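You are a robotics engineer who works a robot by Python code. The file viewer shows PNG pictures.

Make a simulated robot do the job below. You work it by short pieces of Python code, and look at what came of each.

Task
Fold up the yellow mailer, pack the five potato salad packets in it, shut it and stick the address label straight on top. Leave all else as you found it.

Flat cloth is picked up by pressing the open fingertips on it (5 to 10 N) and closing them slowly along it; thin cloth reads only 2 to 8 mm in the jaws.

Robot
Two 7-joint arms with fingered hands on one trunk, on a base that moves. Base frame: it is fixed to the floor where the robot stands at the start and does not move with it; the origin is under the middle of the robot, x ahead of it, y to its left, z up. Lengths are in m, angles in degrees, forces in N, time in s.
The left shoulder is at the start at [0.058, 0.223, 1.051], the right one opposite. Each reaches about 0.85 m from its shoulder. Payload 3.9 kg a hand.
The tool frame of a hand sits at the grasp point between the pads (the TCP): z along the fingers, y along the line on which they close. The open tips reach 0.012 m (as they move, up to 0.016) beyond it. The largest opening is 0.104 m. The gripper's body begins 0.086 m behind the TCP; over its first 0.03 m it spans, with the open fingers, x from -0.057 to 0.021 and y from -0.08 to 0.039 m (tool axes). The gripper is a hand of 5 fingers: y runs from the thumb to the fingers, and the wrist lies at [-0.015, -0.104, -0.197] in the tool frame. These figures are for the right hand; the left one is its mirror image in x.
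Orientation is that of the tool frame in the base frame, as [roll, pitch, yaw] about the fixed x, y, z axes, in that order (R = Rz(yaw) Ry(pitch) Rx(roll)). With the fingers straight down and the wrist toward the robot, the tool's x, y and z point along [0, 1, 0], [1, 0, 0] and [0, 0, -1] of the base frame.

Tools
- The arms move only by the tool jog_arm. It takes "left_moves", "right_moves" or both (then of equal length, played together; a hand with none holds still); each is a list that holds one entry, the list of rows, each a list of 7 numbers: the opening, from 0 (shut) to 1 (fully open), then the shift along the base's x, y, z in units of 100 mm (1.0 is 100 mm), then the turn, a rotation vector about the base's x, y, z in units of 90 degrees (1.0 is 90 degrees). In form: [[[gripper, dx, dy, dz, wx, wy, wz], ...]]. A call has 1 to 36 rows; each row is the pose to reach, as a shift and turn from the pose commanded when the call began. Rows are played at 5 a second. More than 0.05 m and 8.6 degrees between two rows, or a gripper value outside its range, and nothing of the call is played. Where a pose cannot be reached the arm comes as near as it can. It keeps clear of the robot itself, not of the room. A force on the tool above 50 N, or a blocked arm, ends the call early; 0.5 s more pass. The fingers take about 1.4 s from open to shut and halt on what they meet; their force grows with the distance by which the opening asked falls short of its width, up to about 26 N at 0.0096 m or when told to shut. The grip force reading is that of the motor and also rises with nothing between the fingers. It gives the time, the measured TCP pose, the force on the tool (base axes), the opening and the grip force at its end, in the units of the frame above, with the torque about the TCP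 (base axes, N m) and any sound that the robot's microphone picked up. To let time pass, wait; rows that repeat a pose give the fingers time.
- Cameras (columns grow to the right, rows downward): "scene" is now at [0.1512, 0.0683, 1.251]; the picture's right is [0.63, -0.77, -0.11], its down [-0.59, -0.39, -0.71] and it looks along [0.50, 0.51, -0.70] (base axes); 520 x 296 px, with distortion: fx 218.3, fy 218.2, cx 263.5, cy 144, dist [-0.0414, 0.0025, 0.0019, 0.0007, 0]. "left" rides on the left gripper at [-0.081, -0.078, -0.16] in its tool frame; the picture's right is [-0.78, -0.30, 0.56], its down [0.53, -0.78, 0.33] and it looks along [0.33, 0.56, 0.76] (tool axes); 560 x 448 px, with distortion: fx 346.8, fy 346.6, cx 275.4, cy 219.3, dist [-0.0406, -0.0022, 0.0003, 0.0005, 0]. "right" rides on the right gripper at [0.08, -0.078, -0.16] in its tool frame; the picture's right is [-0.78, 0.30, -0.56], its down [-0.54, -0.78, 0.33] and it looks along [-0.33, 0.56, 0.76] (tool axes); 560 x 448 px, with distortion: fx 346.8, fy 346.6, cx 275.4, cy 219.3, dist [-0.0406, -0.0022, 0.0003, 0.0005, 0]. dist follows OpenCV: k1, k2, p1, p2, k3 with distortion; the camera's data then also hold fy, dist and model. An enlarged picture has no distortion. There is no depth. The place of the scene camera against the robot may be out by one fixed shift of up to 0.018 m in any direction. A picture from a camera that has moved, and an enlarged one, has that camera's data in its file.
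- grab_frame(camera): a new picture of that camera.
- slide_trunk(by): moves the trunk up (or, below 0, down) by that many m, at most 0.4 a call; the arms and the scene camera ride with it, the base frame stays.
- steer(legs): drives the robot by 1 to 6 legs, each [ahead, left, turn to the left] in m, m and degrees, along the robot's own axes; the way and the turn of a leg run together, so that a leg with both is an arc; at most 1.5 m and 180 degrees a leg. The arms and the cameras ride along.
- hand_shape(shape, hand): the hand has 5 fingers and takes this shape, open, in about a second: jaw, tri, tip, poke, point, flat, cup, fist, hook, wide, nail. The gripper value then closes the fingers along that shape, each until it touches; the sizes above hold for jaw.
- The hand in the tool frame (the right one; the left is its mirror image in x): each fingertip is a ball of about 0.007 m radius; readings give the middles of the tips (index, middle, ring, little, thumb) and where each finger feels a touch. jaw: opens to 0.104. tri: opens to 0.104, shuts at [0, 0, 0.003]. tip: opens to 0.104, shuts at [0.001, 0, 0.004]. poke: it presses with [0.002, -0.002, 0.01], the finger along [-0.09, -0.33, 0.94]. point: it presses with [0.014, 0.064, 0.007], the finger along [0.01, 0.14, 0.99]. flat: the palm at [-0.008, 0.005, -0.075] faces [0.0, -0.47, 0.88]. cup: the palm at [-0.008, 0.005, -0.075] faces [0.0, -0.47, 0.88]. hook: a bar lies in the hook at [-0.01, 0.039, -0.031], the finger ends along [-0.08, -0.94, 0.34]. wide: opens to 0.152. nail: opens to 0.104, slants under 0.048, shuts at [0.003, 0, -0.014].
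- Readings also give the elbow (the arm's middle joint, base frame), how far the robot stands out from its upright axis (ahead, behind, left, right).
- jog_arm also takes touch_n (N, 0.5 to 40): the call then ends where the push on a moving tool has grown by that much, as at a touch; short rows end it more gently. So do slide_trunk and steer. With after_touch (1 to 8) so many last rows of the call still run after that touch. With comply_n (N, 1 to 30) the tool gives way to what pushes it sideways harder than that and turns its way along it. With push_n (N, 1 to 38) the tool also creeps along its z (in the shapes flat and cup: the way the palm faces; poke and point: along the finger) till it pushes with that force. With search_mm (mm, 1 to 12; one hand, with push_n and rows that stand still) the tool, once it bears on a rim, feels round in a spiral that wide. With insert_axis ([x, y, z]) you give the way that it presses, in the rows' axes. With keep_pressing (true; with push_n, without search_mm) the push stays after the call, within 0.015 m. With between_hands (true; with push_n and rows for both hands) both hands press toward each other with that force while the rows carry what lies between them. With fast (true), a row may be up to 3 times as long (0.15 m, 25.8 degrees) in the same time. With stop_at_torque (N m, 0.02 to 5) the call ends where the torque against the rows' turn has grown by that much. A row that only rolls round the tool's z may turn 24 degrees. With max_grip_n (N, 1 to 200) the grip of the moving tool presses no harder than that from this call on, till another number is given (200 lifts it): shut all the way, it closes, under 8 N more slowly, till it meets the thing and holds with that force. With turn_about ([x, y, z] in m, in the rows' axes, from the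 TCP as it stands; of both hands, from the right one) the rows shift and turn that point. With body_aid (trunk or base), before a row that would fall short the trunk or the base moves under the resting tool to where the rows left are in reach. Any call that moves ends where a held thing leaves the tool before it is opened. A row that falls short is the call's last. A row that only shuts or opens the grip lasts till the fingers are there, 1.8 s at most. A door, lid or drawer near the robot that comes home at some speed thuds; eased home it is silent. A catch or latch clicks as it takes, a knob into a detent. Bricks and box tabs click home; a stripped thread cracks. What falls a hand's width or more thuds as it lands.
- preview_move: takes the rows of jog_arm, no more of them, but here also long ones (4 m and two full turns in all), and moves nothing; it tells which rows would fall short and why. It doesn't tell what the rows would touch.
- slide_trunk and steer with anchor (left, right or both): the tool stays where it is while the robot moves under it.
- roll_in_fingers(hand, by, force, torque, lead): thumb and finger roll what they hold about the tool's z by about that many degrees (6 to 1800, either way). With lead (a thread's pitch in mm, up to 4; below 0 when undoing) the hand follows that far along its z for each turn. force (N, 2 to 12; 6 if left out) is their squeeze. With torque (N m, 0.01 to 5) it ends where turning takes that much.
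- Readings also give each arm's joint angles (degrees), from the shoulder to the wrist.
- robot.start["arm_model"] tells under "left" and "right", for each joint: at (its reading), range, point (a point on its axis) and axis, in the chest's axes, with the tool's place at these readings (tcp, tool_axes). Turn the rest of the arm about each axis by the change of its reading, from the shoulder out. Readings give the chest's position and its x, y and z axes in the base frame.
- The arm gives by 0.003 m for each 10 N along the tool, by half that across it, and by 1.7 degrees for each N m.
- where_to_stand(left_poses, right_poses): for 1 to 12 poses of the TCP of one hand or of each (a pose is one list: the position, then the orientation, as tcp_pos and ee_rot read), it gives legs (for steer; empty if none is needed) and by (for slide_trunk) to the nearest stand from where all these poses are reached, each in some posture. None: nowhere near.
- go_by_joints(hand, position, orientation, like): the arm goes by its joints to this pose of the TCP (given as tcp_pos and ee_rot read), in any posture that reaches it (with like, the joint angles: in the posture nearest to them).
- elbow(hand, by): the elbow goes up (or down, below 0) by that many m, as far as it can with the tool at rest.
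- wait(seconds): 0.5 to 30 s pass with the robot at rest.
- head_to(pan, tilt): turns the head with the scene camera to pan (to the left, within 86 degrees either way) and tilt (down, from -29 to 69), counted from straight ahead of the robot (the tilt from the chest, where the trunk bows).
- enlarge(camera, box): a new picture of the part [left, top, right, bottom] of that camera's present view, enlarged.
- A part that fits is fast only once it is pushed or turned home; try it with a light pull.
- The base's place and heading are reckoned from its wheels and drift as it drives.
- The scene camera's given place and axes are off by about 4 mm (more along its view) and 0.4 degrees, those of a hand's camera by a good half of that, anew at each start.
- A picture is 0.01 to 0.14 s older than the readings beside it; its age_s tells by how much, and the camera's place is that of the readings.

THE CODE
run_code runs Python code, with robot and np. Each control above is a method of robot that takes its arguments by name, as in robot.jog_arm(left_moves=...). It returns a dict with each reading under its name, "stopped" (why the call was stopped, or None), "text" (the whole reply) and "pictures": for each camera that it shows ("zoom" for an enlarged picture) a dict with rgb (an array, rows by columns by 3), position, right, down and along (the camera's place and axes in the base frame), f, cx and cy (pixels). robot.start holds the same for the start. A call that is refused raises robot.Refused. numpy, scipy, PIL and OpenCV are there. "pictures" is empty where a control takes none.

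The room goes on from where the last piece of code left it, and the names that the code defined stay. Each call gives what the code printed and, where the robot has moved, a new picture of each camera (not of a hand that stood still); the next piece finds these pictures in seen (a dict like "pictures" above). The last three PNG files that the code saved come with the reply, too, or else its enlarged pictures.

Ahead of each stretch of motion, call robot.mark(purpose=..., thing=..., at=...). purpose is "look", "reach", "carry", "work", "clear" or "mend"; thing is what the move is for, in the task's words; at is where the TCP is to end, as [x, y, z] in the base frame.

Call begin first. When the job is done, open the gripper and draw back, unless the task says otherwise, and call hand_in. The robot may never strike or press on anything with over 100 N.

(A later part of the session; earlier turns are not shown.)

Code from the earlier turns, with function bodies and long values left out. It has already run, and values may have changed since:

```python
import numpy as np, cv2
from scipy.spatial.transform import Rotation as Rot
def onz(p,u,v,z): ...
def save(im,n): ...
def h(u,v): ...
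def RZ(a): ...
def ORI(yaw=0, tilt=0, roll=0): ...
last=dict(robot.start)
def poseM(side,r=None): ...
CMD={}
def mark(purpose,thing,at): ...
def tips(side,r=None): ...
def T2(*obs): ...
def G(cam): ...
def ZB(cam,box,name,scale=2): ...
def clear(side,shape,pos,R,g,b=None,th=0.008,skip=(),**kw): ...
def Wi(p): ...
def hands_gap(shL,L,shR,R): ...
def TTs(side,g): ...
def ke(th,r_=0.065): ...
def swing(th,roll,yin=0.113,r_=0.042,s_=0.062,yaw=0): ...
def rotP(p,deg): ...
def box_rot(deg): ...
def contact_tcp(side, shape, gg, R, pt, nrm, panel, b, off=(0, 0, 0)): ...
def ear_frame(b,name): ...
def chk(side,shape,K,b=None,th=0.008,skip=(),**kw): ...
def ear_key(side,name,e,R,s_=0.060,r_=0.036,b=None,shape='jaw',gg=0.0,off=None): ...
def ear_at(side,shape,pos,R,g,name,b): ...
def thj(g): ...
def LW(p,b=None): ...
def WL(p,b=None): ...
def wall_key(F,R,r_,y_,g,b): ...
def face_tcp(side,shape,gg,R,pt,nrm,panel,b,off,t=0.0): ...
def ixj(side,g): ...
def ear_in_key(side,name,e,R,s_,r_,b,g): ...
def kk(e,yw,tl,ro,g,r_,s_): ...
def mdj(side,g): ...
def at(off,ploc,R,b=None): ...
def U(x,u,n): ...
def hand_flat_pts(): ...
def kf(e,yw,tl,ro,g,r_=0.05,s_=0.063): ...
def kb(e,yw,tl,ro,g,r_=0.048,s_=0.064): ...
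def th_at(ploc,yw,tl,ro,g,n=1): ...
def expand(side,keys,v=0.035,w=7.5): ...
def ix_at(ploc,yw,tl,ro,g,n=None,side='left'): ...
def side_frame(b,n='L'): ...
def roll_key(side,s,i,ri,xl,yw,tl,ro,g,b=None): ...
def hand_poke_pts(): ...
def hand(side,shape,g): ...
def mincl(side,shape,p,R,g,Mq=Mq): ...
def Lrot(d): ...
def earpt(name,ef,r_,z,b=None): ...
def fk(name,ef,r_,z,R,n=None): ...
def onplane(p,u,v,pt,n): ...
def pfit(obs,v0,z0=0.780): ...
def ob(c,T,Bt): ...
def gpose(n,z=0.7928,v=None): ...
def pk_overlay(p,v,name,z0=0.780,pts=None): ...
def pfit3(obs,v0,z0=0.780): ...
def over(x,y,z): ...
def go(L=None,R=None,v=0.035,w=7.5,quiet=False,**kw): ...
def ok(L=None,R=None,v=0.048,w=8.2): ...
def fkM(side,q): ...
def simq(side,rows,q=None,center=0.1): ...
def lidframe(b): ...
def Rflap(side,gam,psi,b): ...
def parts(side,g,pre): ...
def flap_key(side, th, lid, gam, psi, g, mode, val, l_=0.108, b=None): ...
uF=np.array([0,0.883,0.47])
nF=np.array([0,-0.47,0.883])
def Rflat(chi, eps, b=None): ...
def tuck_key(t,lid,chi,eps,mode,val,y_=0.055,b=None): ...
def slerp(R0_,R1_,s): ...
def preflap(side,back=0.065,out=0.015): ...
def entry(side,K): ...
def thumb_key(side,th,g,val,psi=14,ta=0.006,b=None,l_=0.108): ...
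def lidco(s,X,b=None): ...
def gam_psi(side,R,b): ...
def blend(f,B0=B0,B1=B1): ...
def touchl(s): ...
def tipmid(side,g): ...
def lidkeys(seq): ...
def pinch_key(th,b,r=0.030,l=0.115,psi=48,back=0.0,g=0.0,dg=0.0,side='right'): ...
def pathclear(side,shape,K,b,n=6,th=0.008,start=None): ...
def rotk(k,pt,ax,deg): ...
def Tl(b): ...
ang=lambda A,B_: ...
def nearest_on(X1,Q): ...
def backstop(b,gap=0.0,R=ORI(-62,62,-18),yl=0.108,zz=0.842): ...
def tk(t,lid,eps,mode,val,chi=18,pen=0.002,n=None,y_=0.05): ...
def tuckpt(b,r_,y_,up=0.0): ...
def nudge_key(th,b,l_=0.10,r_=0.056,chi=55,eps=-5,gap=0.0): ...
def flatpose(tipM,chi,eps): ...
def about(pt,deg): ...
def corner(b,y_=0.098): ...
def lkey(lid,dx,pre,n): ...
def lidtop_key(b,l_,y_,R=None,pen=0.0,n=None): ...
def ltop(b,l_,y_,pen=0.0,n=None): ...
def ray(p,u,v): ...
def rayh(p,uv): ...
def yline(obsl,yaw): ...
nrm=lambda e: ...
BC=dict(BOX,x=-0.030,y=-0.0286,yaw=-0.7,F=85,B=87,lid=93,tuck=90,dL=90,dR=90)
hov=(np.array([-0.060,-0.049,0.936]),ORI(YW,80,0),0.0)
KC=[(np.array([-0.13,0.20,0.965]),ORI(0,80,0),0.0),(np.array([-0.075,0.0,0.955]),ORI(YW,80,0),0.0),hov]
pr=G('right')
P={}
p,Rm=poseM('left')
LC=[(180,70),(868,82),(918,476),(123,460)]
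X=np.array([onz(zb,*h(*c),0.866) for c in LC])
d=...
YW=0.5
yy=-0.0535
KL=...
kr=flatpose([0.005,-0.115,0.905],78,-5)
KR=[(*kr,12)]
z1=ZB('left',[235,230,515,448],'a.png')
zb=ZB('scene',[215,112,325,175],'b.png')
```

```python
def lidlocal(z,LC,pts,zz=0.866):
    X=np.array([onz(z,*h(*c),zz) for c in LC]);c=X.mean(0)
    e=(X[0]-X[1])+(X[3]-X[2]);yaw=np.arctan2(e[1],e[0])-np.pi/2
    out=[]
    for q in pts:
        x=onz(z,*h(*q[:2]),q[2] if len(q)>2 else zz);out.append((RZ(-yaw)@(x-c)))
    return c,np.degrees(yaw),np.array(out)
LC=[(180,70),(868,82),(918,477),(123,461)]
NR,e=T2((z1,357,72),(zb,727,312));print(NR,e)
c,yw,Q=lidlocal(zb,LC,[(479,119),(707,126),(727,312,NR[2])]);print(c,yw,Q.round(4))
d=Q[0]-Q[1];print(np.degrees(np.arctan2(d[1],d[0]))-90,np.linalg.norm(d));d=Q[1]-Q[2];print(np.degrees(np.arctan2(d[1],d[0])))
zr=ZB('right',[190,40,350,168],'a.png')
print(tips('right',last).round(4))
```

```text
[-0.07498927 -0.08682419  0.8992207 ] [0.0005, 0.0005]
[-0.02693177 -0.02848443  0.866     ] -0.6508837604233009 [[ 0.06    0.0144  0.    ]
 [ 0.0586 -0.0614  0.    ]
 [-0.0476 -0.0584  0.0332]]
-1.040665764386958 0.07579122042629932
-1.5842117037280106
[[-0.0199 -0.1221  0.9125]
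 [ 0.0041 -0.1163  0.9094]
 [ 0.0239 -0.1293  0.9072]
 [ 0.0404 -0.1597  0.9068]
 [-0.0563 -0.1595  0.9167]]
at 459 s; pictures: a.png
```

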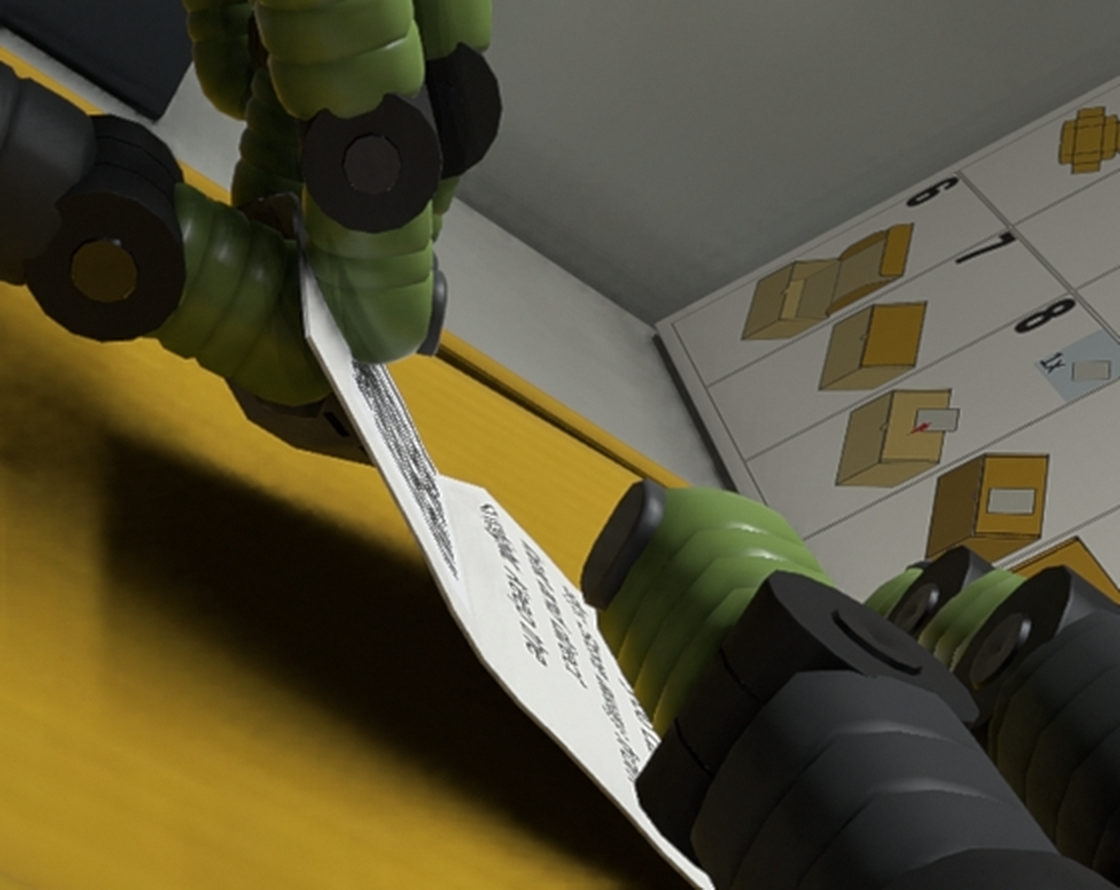

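```python
def Rh(chi,pit,roll):
    Tm=np.stack([np.array([1.,0,0]),uF,nF],1);Wm=np.stack([np.array([0,1.,0]),np.array([1.,0,0]),np.array([0,0,-1.])],1)
    return RZ(np.radians(chi))@Rot.from_euler('y',pit,degrees=True).as_matrix()@Rot.from_euler('x',roll,degrees=True).as_matrix()@Wm@Tm.T
FT=np.array(last['right_fingertips']);MT2=FT[1]
def fp(tip,chi,pit=3,roll=-1.8):
    R=Rh(chi,pit,roll);return (np.array(tip)-R@MT2,R,1.0)
BT=dict(BC,z=0.787)
N_,P_,r_=hand('right','flat',1.0)
for pit in (0,2,4):
    k=fp([0.018,-0.022,0.873],78,pit)
    print(pit,(FT@k[1].T+k[0]).round(4).tolist())
    X=P_@k[1].T+k[0];lo={}
    for n,x,rr in zip(N_,X,r_): 
        if n not in lo or x[2]-rr<lo[n][2]: lo[n]=(round(x[0],3),round(x[1],3),round(x[2]-rr,4))
    print({n:tuple(float(a) for a in v) for n,v in lo.items()})
    print(hands_gap('jaw',CMD['left'],'flat',k),ok(R=[fp([0.018,-0.022,0.89],78,pit),k]))
```

```text
0 [[-0.0062, -0.028, 0.8733], [0.018, -0.022, 0.873], [0.038, -0.0348, 0.8733], [0.0546, -0.0652, 0.8751], [-0.0425, -0.0656, 0.8736]]
{'ixtip': (-0.005, -0.028, 0.8651), 'ix0': (-0.009, -0.049, 0.8706), 'ix1': (-0.013, -0.07, 0.876), 'ixbase': (-0.021, -0.113, 0.8797), 'mtip': (0.019, -0.022, 0.8659), 'm0': (0.014, -0.046, 0.8721), 'm1': (0.008, -0.069, 0.8783), 'mbase': (-0.002, -0.118, 0.8834), 'rtip': (0.038, -0.036, 0.8668), 'r0': (0.032, -0.058, 0.8732), 'r1': (0.026, -0.08, 0.8796), 'rbase': (0.014, -0.125, 0.8852), 'ltip': (0.053, -0.066, 0.8649), 'l0': (0.047, -0.083, 0.8721), 'l1': (0.041, -0.101, 0.8793), 'lbase': (0.03, -0.136, 0.8864), 'thtip': (-0.044, -0.066, 0.8657), 'th0': (-0.043, -0.078, 0.8664), 'th1': (-0.041, -0.117, 0.8666), 'th2': (-0.04, -0.126, 0.8664), 'thbase': (-0.039, -0.168, 0.8687), 'palmtip': (-0.024, -0.145, 0.8762), 'palm0': (-0.028, -0.182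, 0.8747), 'palmbase': (-0.03, -0.2, 0.874), 'wristtip': (-0.019, -0.214, 0.8642), 'wrist0': (-0.024, -0.238, 0.8707), 'wristbase': (-0.035, -0.285, 0.8836), 'camtip': (-0.121, -0.229, 0.8839), 'cam0': (-0.106, -0.24, 0.8924), 'cambase': (-0.075, -0.261, 0.9095)}
('thtip', 'thtip', 19) True
2 [[-0.0062, -0.0279, 0.8737], [0.018, -0.022, 0.873], [0.038, -0.0348, 0.8736], [0.0546, -0.0651, 0.8763], [-0.0425, -0.0655, 0.8756]]
{'ixtip': (-0.005, -0.028, 0.8655), 'ix0': (-0.009, -0.049, 0.8717), 'ix1': (-0.013, -0.07, 0.8779), 'ixbase': (-0.021, -0.113, 0.8831), 'mtip': (0.019, -0.022, 0.8659), 'm0': (0.014, -0.045, 0.8729), 'm1': (0.008, -0.069, 0.8799), 'mbase': (-0.002, -0.117, 0.8868), 'rtip': (0.038, -0.036, 0.8672), 'r0': (0.032, -0.058, 0.8743), 'r1': (0.026, -0.08, 0.8815), 'rbase': (0.015, -0.125, 0.8887), 'ltip': (0.053, -0.066, 0.8661), 'l0': (0.047, -0.083, 0.874), 'l1': (0.042, -0.1, 0.8818), 'lbase': (0.03, -0.135, 0.8902), 'thtip': (-0.044, -0.066, 0.8676), 'th0': (-0.043, -0.078, 0.8687), 'th1': (-0.042, -0.09, 0.8699), 'th2': (-0.04, -0.126, 0.8704), 'thbase': (-0.039, -0.167, 0.8741), 'palmtip': (-0.024, -0.144, 0.8806), 'palm0': (-0.028, -0.181, 0.8805), 'palmbase': (-0.03, -0.199, 0.8804), 'wristtip': (-0.019, -0.213, 0.871), 'wrist0': (-0.024, -0.236, 0.8783), 'wristbase': (-0.035, -0.283, 0.893), 'camtip': (-0.12, -0.228, 0.892), 'cam0': (-0.105, -0.238, 0.9007), 'cambase': (-0.075, -0.259, 0.9183)}
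('thtip', 'thtip', 18) True
4 [[-0.0062, -0.0279, 0.8741], [0.018, -0.022, 0.873], [0.038, -0.0348, 0.8739], [0.0546, -0.0649, 0.8775], [-0.0425, -0.0654, 0.8775]]
{'ixtip': (-0.005, -0.028, 0.8659), 'ix0': (-0.009, -0.049, 0.8728), 'ix1': (-0.013, -0.07, 0.8797), 'ixbase': (-0.02, -0.112, 0.8864), 'mtip': (0.019, -0.022, 0.8659), 'm0': (0.014, -0.045, 0.8738), 'm1': (0.009, -0.068, 0.8816), 'mbase': (-0.002, -0.116, 0.8902), 'rtip': (0.038, -0.036, 0.8675), 'r0': (0.032, -0.057, 0.8754), 'r1': (0.027, -0.079, 0.8834), 'rbase': (0.015, -0.124, 0.8922), 'ltip': (0.053, -0.066, 0.8674), 'l0': (0.048, -0.083, 0.8758), 'l1': (0.042, -0.099, 0.8842), 'lbase': (0.03, -0.134, 0.894), 'thtip': (-0.044, -0.066, 0.8696), 'th0': (-0.043, -0.078, 0.8711), 'th1': (-0.042, -0.09, 0.8726), 'th2': (-0.04, -0.126, 0.8744), 'thbase': (-0.039, -0.167, 0.8794), 'palmtip': (-0.021, -0.125, 0.8845), 'palm0': (-0.026, -0.162, 0.8857), 'palmbase': (-0.03, -0.198, 0.8868), 'wristtip': (-0.018, -0.212, 0.8778), 'wrist0': (-0.024, -0.235, 0.8859), 'wristbase': (-0.034, -0.281, 0.9023), 'camtip': (-0.12, -0.226, 0.9), 'cam0': (-0.105, -0.236, 0.909), 'cambase': (-0.075, -0.257, 0.927)}
('thtip', 'thtip', 17) True
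at 459 s; pictures: scene
```

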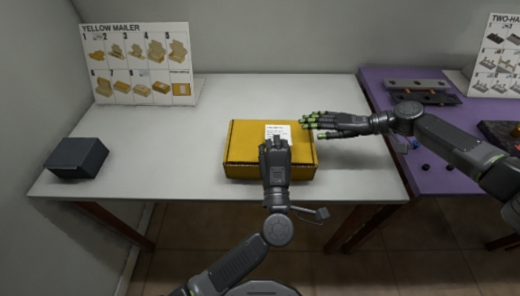

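```python
CH=85;PI=8
k1=fp([0.019,-0.056,0.892],CH,PI);k2=fp([0.019,-0.052,0.879],CH,PI);k3=fp([0.019,-0.052,0.864],CH,PI)
print((FT@k2[1].T+k2[0]).round(4).tolist(),hands_gap('jaw',CMD['left'],'flat',k2),clear('right','flat',*fp([0.019,-0.052,0.873],CH,PI),b=BT))
KR=[(*k1,4),(*k2,3),(*k3,9)]
if ok(R=KR):
    mark('work','address label',k2[0])
    r=go(R=KR,touch_n=3)
    print(tips('right',last).round(4))
    zb=ZB('scene',[215,112,325,175],'b.png')
    z1=ZB('left',[235,200,515,424],'a.png')
```

```text
[[-0.0043, -0.0607, 0.8808], [0.019, -0.052, 0.879], [0.0404, -0.0622, 0.8805], [0.0606, -0.0897, 0.8859], [-0.0357, -0.102, 0.8873]] ('ixtip', 'thtip', 39) {'back': ('ltip', 3), 'lid': ('mtip', -1)}
  off right [ 0.0022 -0.0012  0.0043] 0.6
t 464.4 stopped None
right M [ 0.0049 -0.145   0.8139] [85.7, 20.5, -1.9] F [-0.5 -0.5  2. ] open 0.0001 grip 0.0 q [66, 35, -77, 56, 134, -60, -90]
   index [-0.0028 -0.0622  0.872 ] thumb [-0.034  -0.104   0.8769]
   touch left [[-0.0657, -0.0606, 0.894], [-0.0655, -0.043, 0.8942], None, None, [-0.0658, -0.0545, 0.8945]]
   touch right [[-0.0032, -0.0629, 0.8661], [0.0204, -0.0526, 0.866], None, None, None]
[[-0.0028 -0.0622  0.872 ]
 [ 0.0212 -0.0525  0.8713]
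 [ 0.0426 -0.0641  0.8716]
 [ 0.0623 -0.091   0.8759]
 [-0.034  -0.104   0.8769]]
at 464 s; pictures: scene, right, b.png, a.png
```

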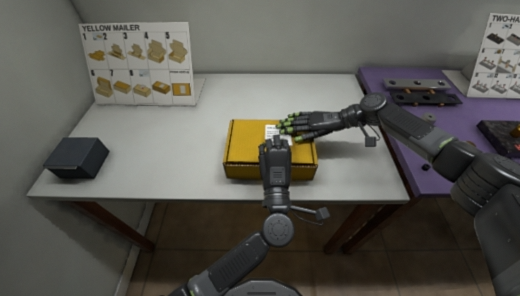

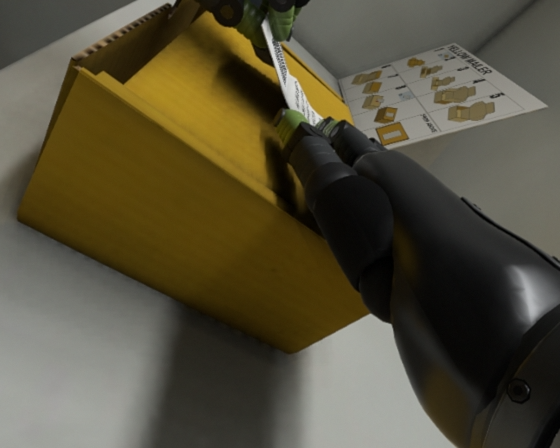

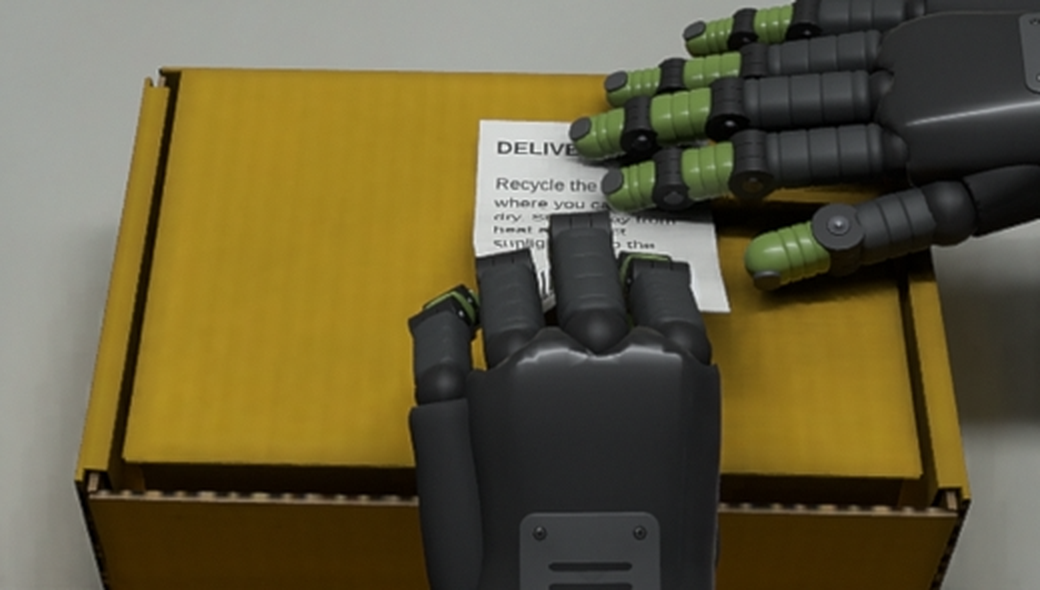

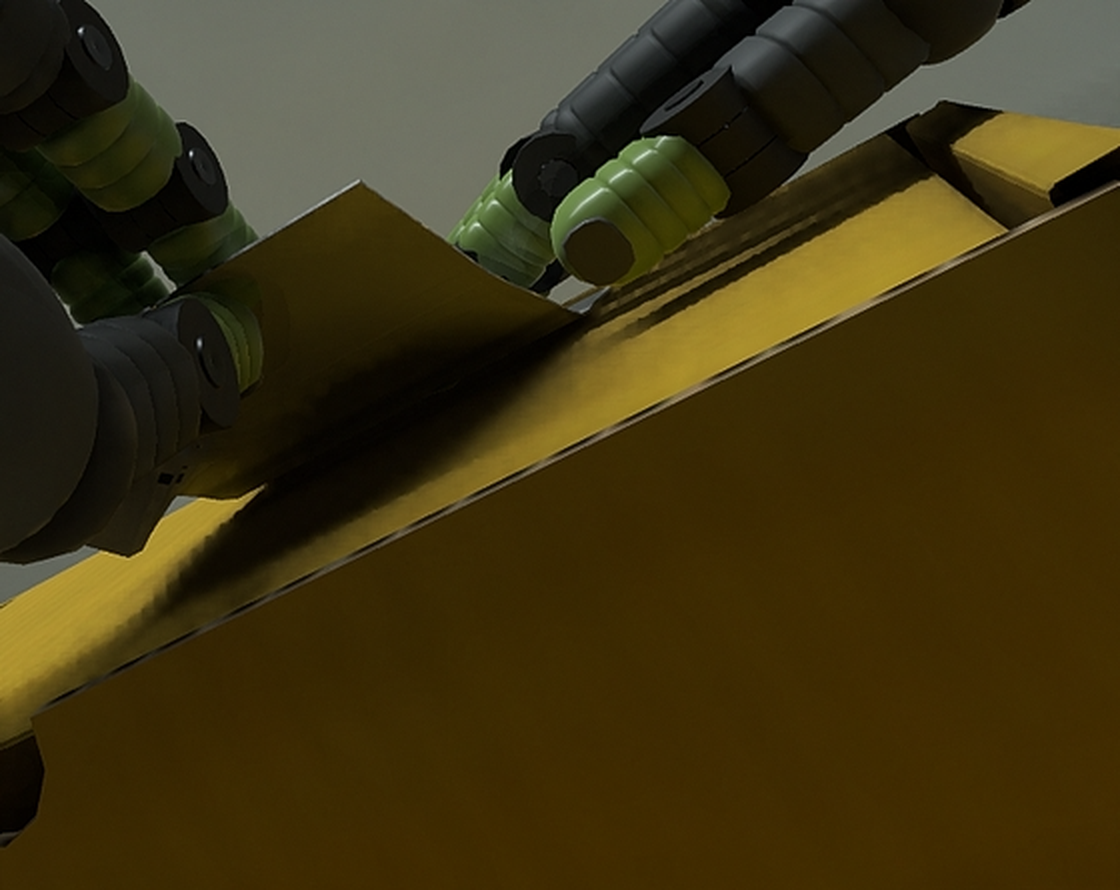

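```python
Rr=ORI(YW,66,0)
KL=[(np.array([-0.073,yy,0.901]),ORI(YW,68,0),0.16,3),(np.array([-0.090,yy,0.905]),Rr,0.2,3),(np.array([-0.125,yy+0.012,0.915]),ORI(YW,62,0),0.2,3)]
print(pathclear('left','jaw',KL,BT,th=0.012))
if ok(L=KL):
    mark('clear','address label',KL[-1][0])
    r=go(L=KL)
    zb=ZB('scene',[215,112,325,175],'b.png')
    z1=ZB('left',[235,200,515,424],'a.png')
    zr=ZB('right',[150,0,370,176],'c.png')
```

```text
{'front': ('th1', 9, 0, np.float64(0.17)), 'lid': ('th1', 10, 0, np.float64(0.5)), 'tuck': ('th1', 9, 0, np.float64(0.17))}
  off left [ 0.0023 -0.0013 -0.0016] 0.4
t 466.9 stopped None
left M [-0.1227 -0.0428  0.9134] [0.9, 62.0, -0.2] F [ 0.5 -0.4 -0.3] open 0.0222 grip 0.1 q [2, -1, -53, 109, 92, 52, -107]
   index [-0.1113 -0.0486  0.926 ] thumb [-0.1286 -0.0428  0.8962]
   touch right [[-0.0046, -0.062, 0.8658], None, None, None, None]
at 467 s; pictures: scene, left, b.png, a.png, c.png
```

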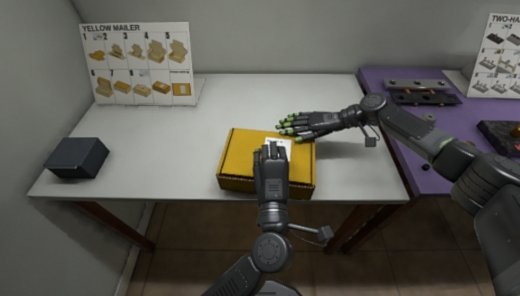

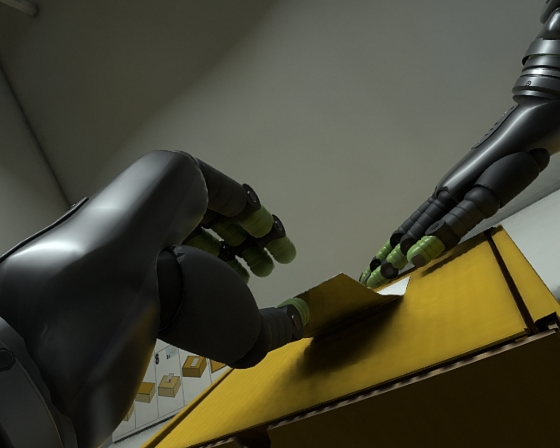

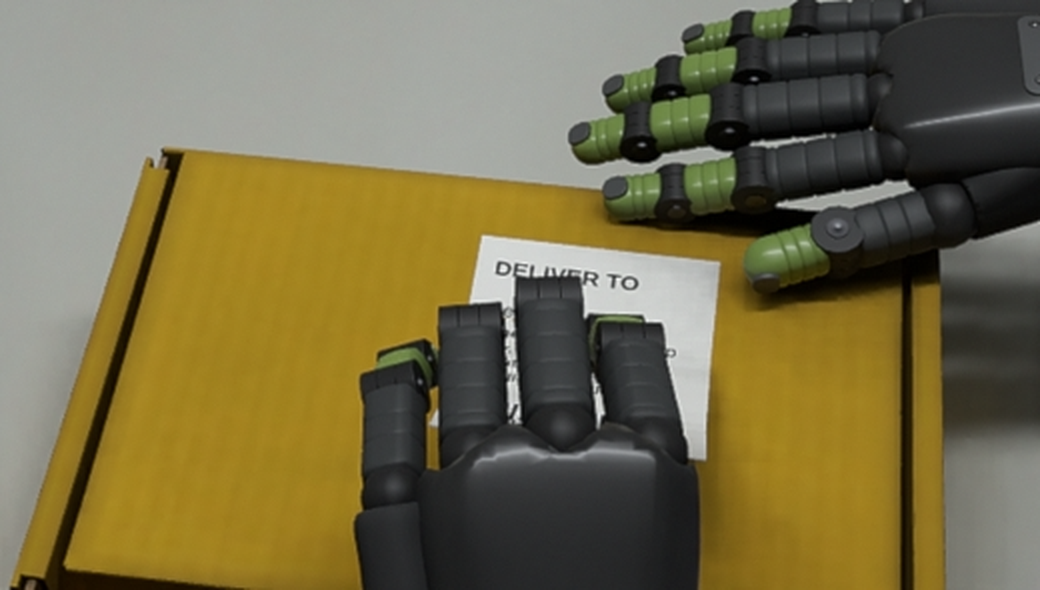

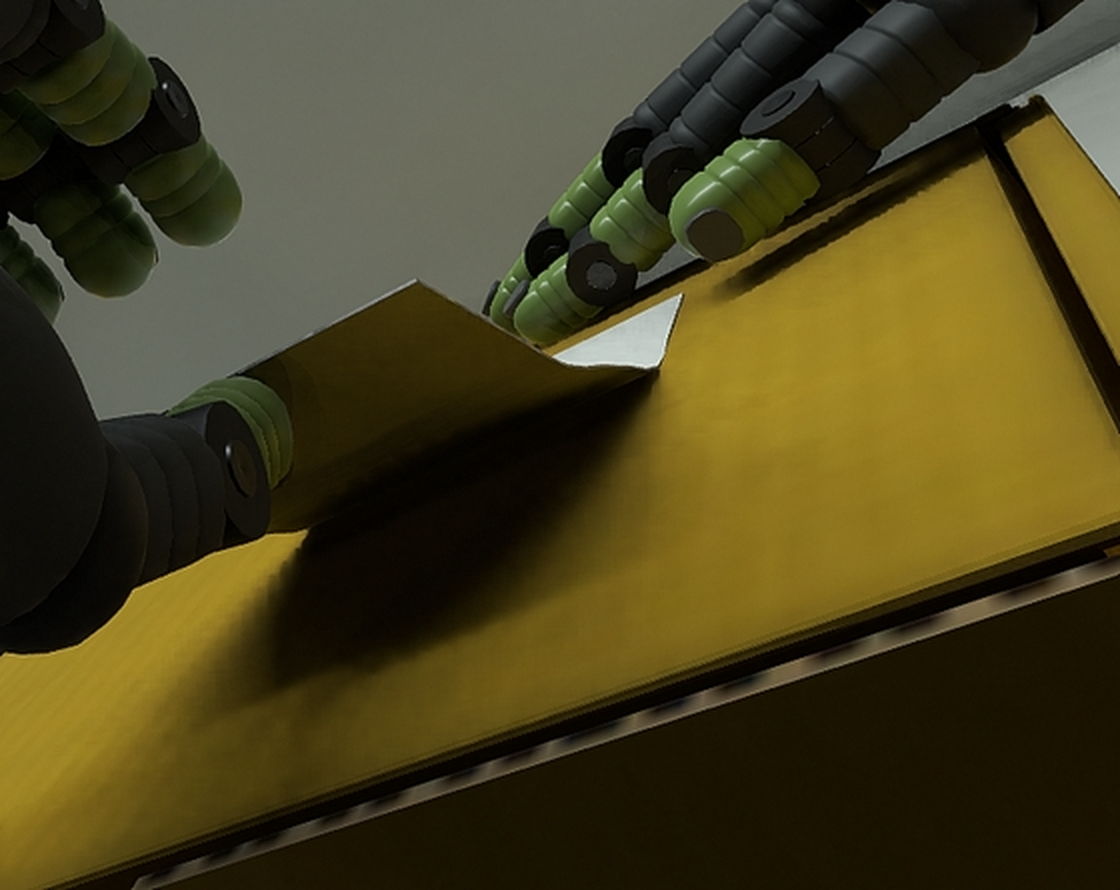

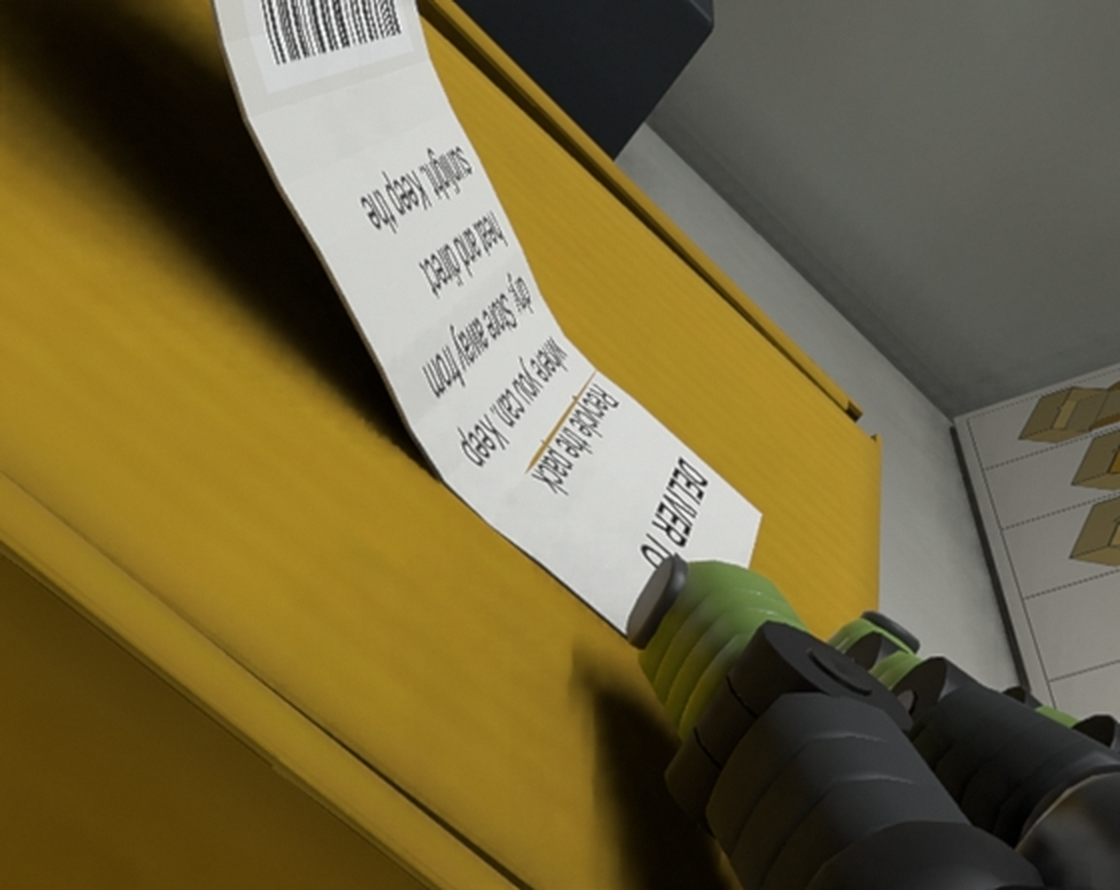

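```python
zb=ZB('scene',[205,118,335,205],'b.png')
z1=ZB('left',[255,250,375,346],'a.png')
zr=ZB('right',[120,0,330,168],'c.png')
print(last['text'])
```

```text
time: 466.9
left_tcp_pos: [0.5368, 0.1315, 0.9134]
left_ee_rot: [118.0, 0.2, 116.1]
left_contact_force: [0.6, -0.2, -0.3]
left_moment: [0.03, 0.0, 0.04]
left_opening: 0.0222
left_grasp_force: 0.1
left_shape: jaw
left_fingertips: [[-0.006, 0.0164, 0.004], [0.0109, 0.018, 0.0051], [0.0272, 0.0183, -0.0002], [0.0431, 0.02, -0.012], [0.0001, -0.018, 0.0028]]
left_joint angles: [1.9, -1.0, -52.6, 109.0, 92.2, 52.0, -107.1]
left_elbow: [0.0692, 0.1817, 0.8303]
right_tcp_pos: [0.6939, 0.0928, 0.8139]
right_ee_rot: [159.5, 1.8, -158.9]
right_contact_force: [-1.9, -0.3, 2.8]
right_moment: [0.19, 0.06, 0.05]
right_opening: 0.0001
right_grasp_force: 0.1
right_shape: flat
right_fingertips: [[0.0118, 0.0966, -0.0247], [-0.0109, 0.1071, -0.0202], [-0.0333, 0.098, -0.0238], [-0.0551, 0.0755, -0.036], [0.0398, 0.058, -0.047]]
right_touch: [[0.0119, 0.0951, -0.0203], -, -, -, -]
right_joint angles: [66.2, 35.3, -76.6, 56.5, 133.5, -60.6, -90.3]
right_elbow: [0.5442, -0.2564, 1.0384]
left joints allow a turn about the tool's z of: [70.0, 0.0]
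trunk travel left (down, up): [-0.277, 0.114]
robot x, y, heading: [0.1282, -0.0155, 25.3]
stands out: [0.624, 0.38, 0.286, 0.467]
chest position: [0.1133, -0.0247, 1.1621]
chest axes: [[0.9013, 0.4304, -0.0485], [-0.4309, 0.9024, 0.0013], [0.0443, 0.0197, 0.9988]]
head pan, tilt: [0.1, 48.0]
at 467 s; pictures: b.png, a.png, c.png
```

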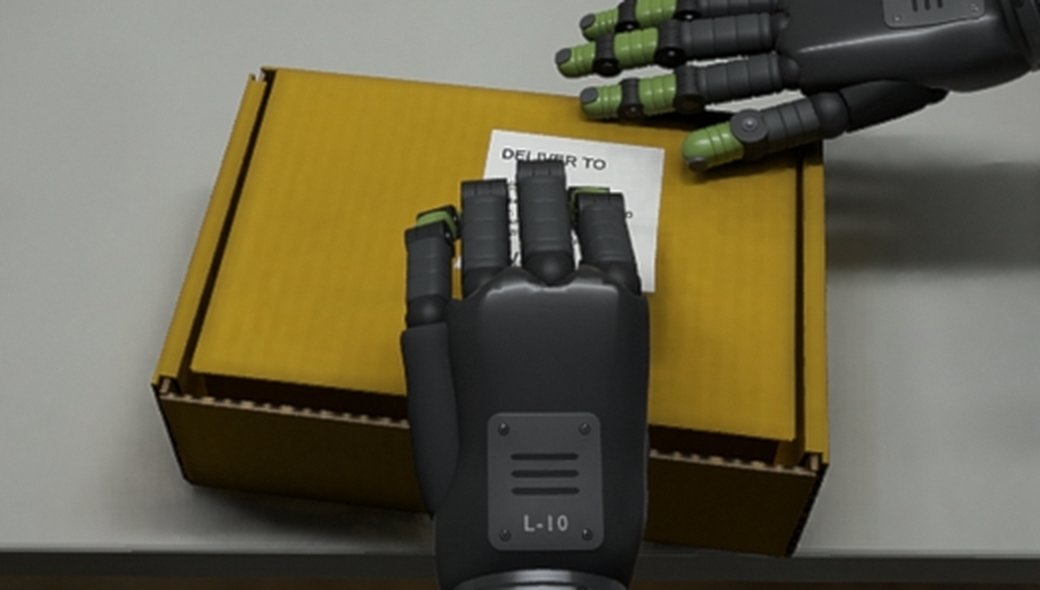

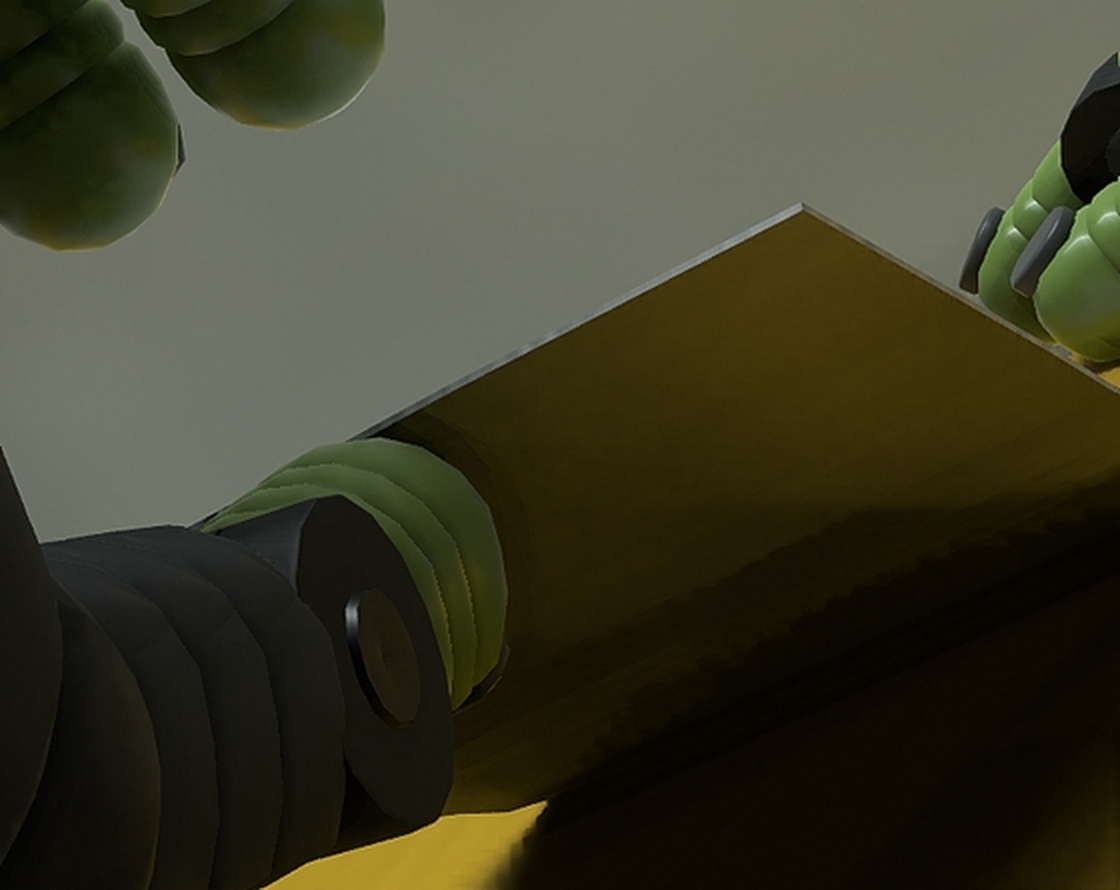

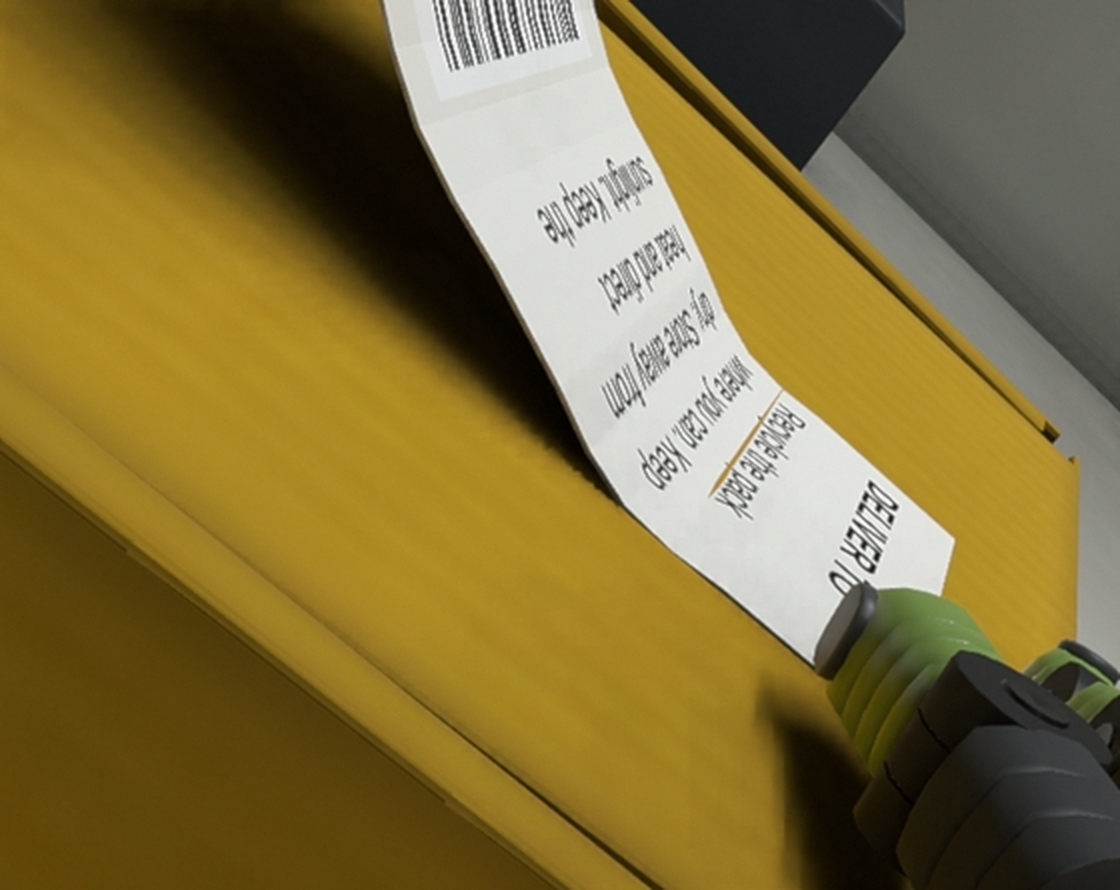

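```python
NR,e=T2((z1,803,205),(zb,654,292));print(NR,e)
p,Rm=poseM('left');print('NR tool',(Rm.T@(NR-p)).round(4))
# lid: three visible corners
Xs=[onz(zb,*h(*c),0.866) for c in [(276,69),(793,440),(192,371)]];print(np.round(Xs,4))
e=Xs[2]-Xs[1];yaw=np.arctan2(e[1],e[0])-np.pi/2;c=(Xs[0]+Xs[1])/2;print(np.degrees(yaw),c,np.linalg.norm(e))
for n,uv,z in [('FL',(493,130),0.866),('FR',(664,149),0.866),('NR',(654,292),NR[2])]:
    x=onz(zb,*h(*uv),z);print(n,x.round(4),(RZ(-yaw)@(x-c)).round(4))
print('box bottom corners',onz(zb,*h(790,556),0.780),onz(zb,*h(186,482),0.780),'table edge',onz(zb,*h(900,556),0.780),onz(zb,*h(100,548),0.780))
print('thumb local',RZ(-yaw)@(tips('left',last)[4]-c))
# label's right edge profile from the right camera (plane y_local=-0.060)
n=RZ(yaw)@np.array([0,1,0])
for uv in [(815,665),(680,553),(620,503),(580,430),(500,280),(445,190),(417,125),(380,0)]:
    o,d=rayh(zr,uv);t=((c-o)@n-0.0605)/(d@n);print(uv,(RZ(-yaw)@(o+d*t-c)).round(4))
```

```text
[-0.12966804 -0.07658628  0.9035666 ] [0.0007, 0.0007]
NR tool [-0.0337 -0.0123 -0.002 ]
[[ 0.0171  0.0832  0.866 ]
 [-0.1704 -0.1288  0.866 ]
 [-0.1434  0.0998  0.866 ]]
-6.740334947717879 [-0.07663979 -0.02277829  0.866     ] 0.23012357451671234
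FL [-0.0184 -0.0158  0.866 ] [0.057  0.0138 0.    ]
FR [-0.0283 -0.0902  0.866 ] [ 0.0559 -0.0613  0.    ]
NR [-0.13   -0.0759  0.9036] [-0.0468 -0.059   0.0376]
box bottom corners [-0.17669535 -0.14106493  0.78      ] [-0.14608878  0.11483681  0.78      ] table edge [-0.17609032 -0.18682762  0.78      ] [-0.17693481  0.14654327  0.78      ]
thumb local [-0.04928845 -0.02599763  0.03019218]
(815, 665) [ 0.043  -0.0605 -0.0015]
(680, 553) [ 0.0248 -0.0605 -0.0021]
(620, 503) [ 0.017  -0.0605 -0.0024]
(580, 430) [ 0.0097 -0.0605  0.0006]
(500, 280) [-0.0044 -0.0605  0.0065]
(445, 190) [-0.0128 -0.0605  0.0093]
(417, 125) [-0.0178 -0.0605  0.0121]
(380, 0) [-0.0257 -0.0605  0.0181]
at 467 s; pictures: none, as the robot has not moved
```

```python
LCN=c.copy();LYAW=yaw
def L2M(x,y,z=0.0): return LCN+RZ(LYAW)@np.array([x,y,z])
BT=dict(BC,x=LCN[0]-0.003,y=LCN[1],yaw=np.degrees(LYAW),z=0.787)
CH=79;PI=8
cur=CMD['right'][0]+CMD['right'][1]@MT2;print(cur)
t0=L2M(0.022,-0.027)
k0=fp([cur[0]-0.008,cur[1],0.884],83,PI);k1=fp([t0[0]+0.004,t0[1],0.886],CH,PI);k2=fp([t0[0],t0[1],0.875],CH,PI);k3=fp([t0[0],t0[1],0.852],CH,PI)
print(t0,hands_gap('jaw',CMD['left'],'flat',k2),clear('right','flat',*fp([t0[0],t0[1],0.871],CH,PI),b=BT))
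KR=[(*k0,2),(*k1,4),(*k2,2),(*k3,10)]
if ok(R=KR):
    mark('mend','address label',k2[0])
    r=go(R=KR,touch_n=9)
    print(tips('right',last).round(4))
    zb=ZB('scene',[205,118,335,205],'b.png')
    z1=ZB('left',[235,200,515,424],'a.png')
```

```text
[ 0.019 -0.052  0.864]
[-0.05796084 -0.05217381  0.866     ] ('thtip', 'thtip', 42) {'lid': ('mtip', -3), 'sR': ('th1', 7), 'tR': ('th1', 8), 'iR': ('th1', 6)}
t 473.9 stopped stopped in row 18 (right hand): the force on the tool changed by as much as was asked; the commanded pose now lies on the row's line, as far along as the tool got
right M [-0.082  -0.1418  0.8124] [79.9, 22.0, -2.1] F [-0.7  1.2  7.8] open 0.0001 grip 0.1 q [60, 52, -79, 88, 131, -41, -80]
   index [-0.0817 -0.0615  0.8688] thumb [-0.1171 -0.0987  0.8762]
   touch right [[-0.0814, -0.0602, 0.8639], [-0.0572, -0.0532, 0.864], [-0.0385, -0.0679, 0.8657], None, None]
[[-0.0817 -0.0615  0.8688]
 [-0.0576 -0.0532  0.8705]
 [-0.0374 -0.0678  0.8708]
 [-0.0201 -0.0954  0.876 ]
 [-0.1171 -0.0987  0.8762]]
at 474 s; pictures: scene, right, b.png, a.png
```

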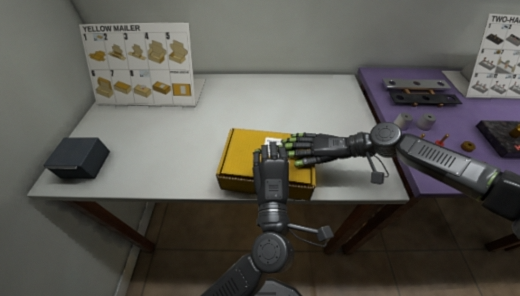

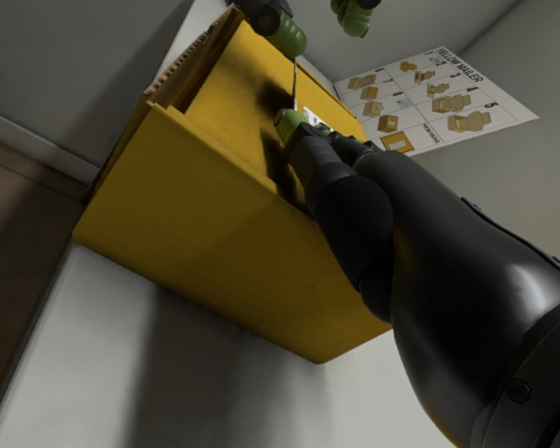

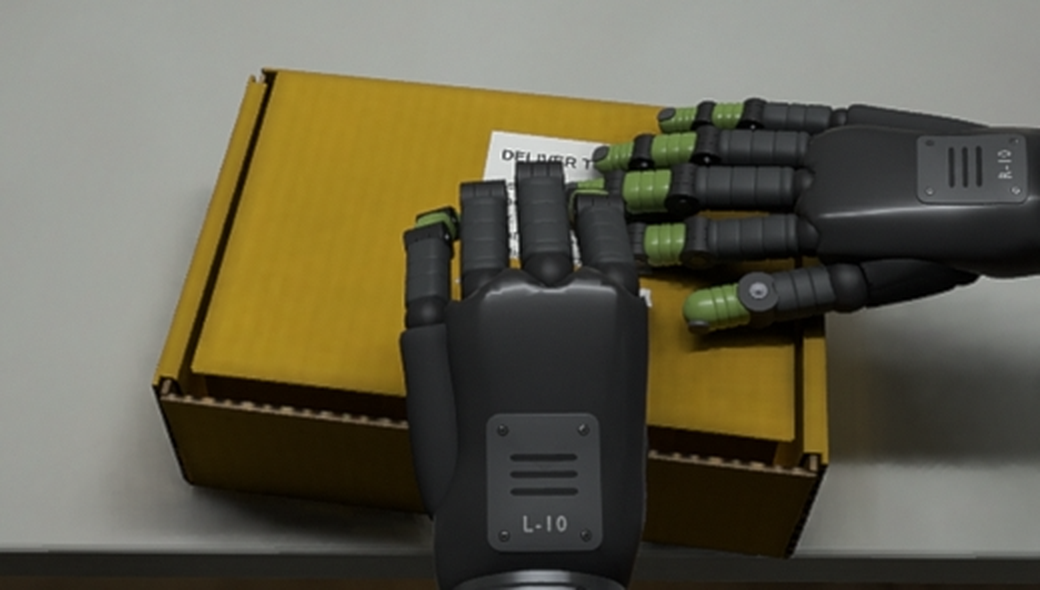

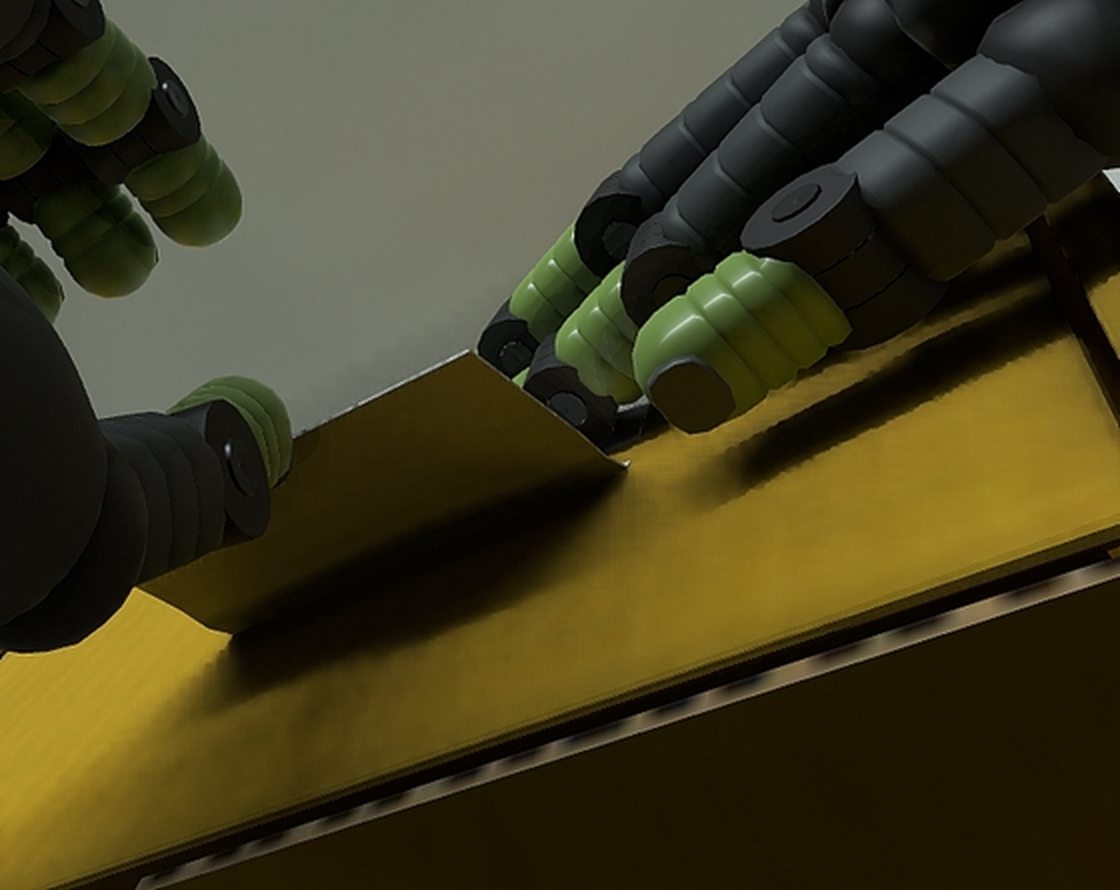

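```python
zr=ZB('right',[220,0,380,128],'c.png')
zb=ZB('scene',[270,145,310,175],'b.png')
z2=ZB('left',[255,260,375,356],'a.png')
```

```text
at 474 s; pictures: c.png, b.png, a.png
```

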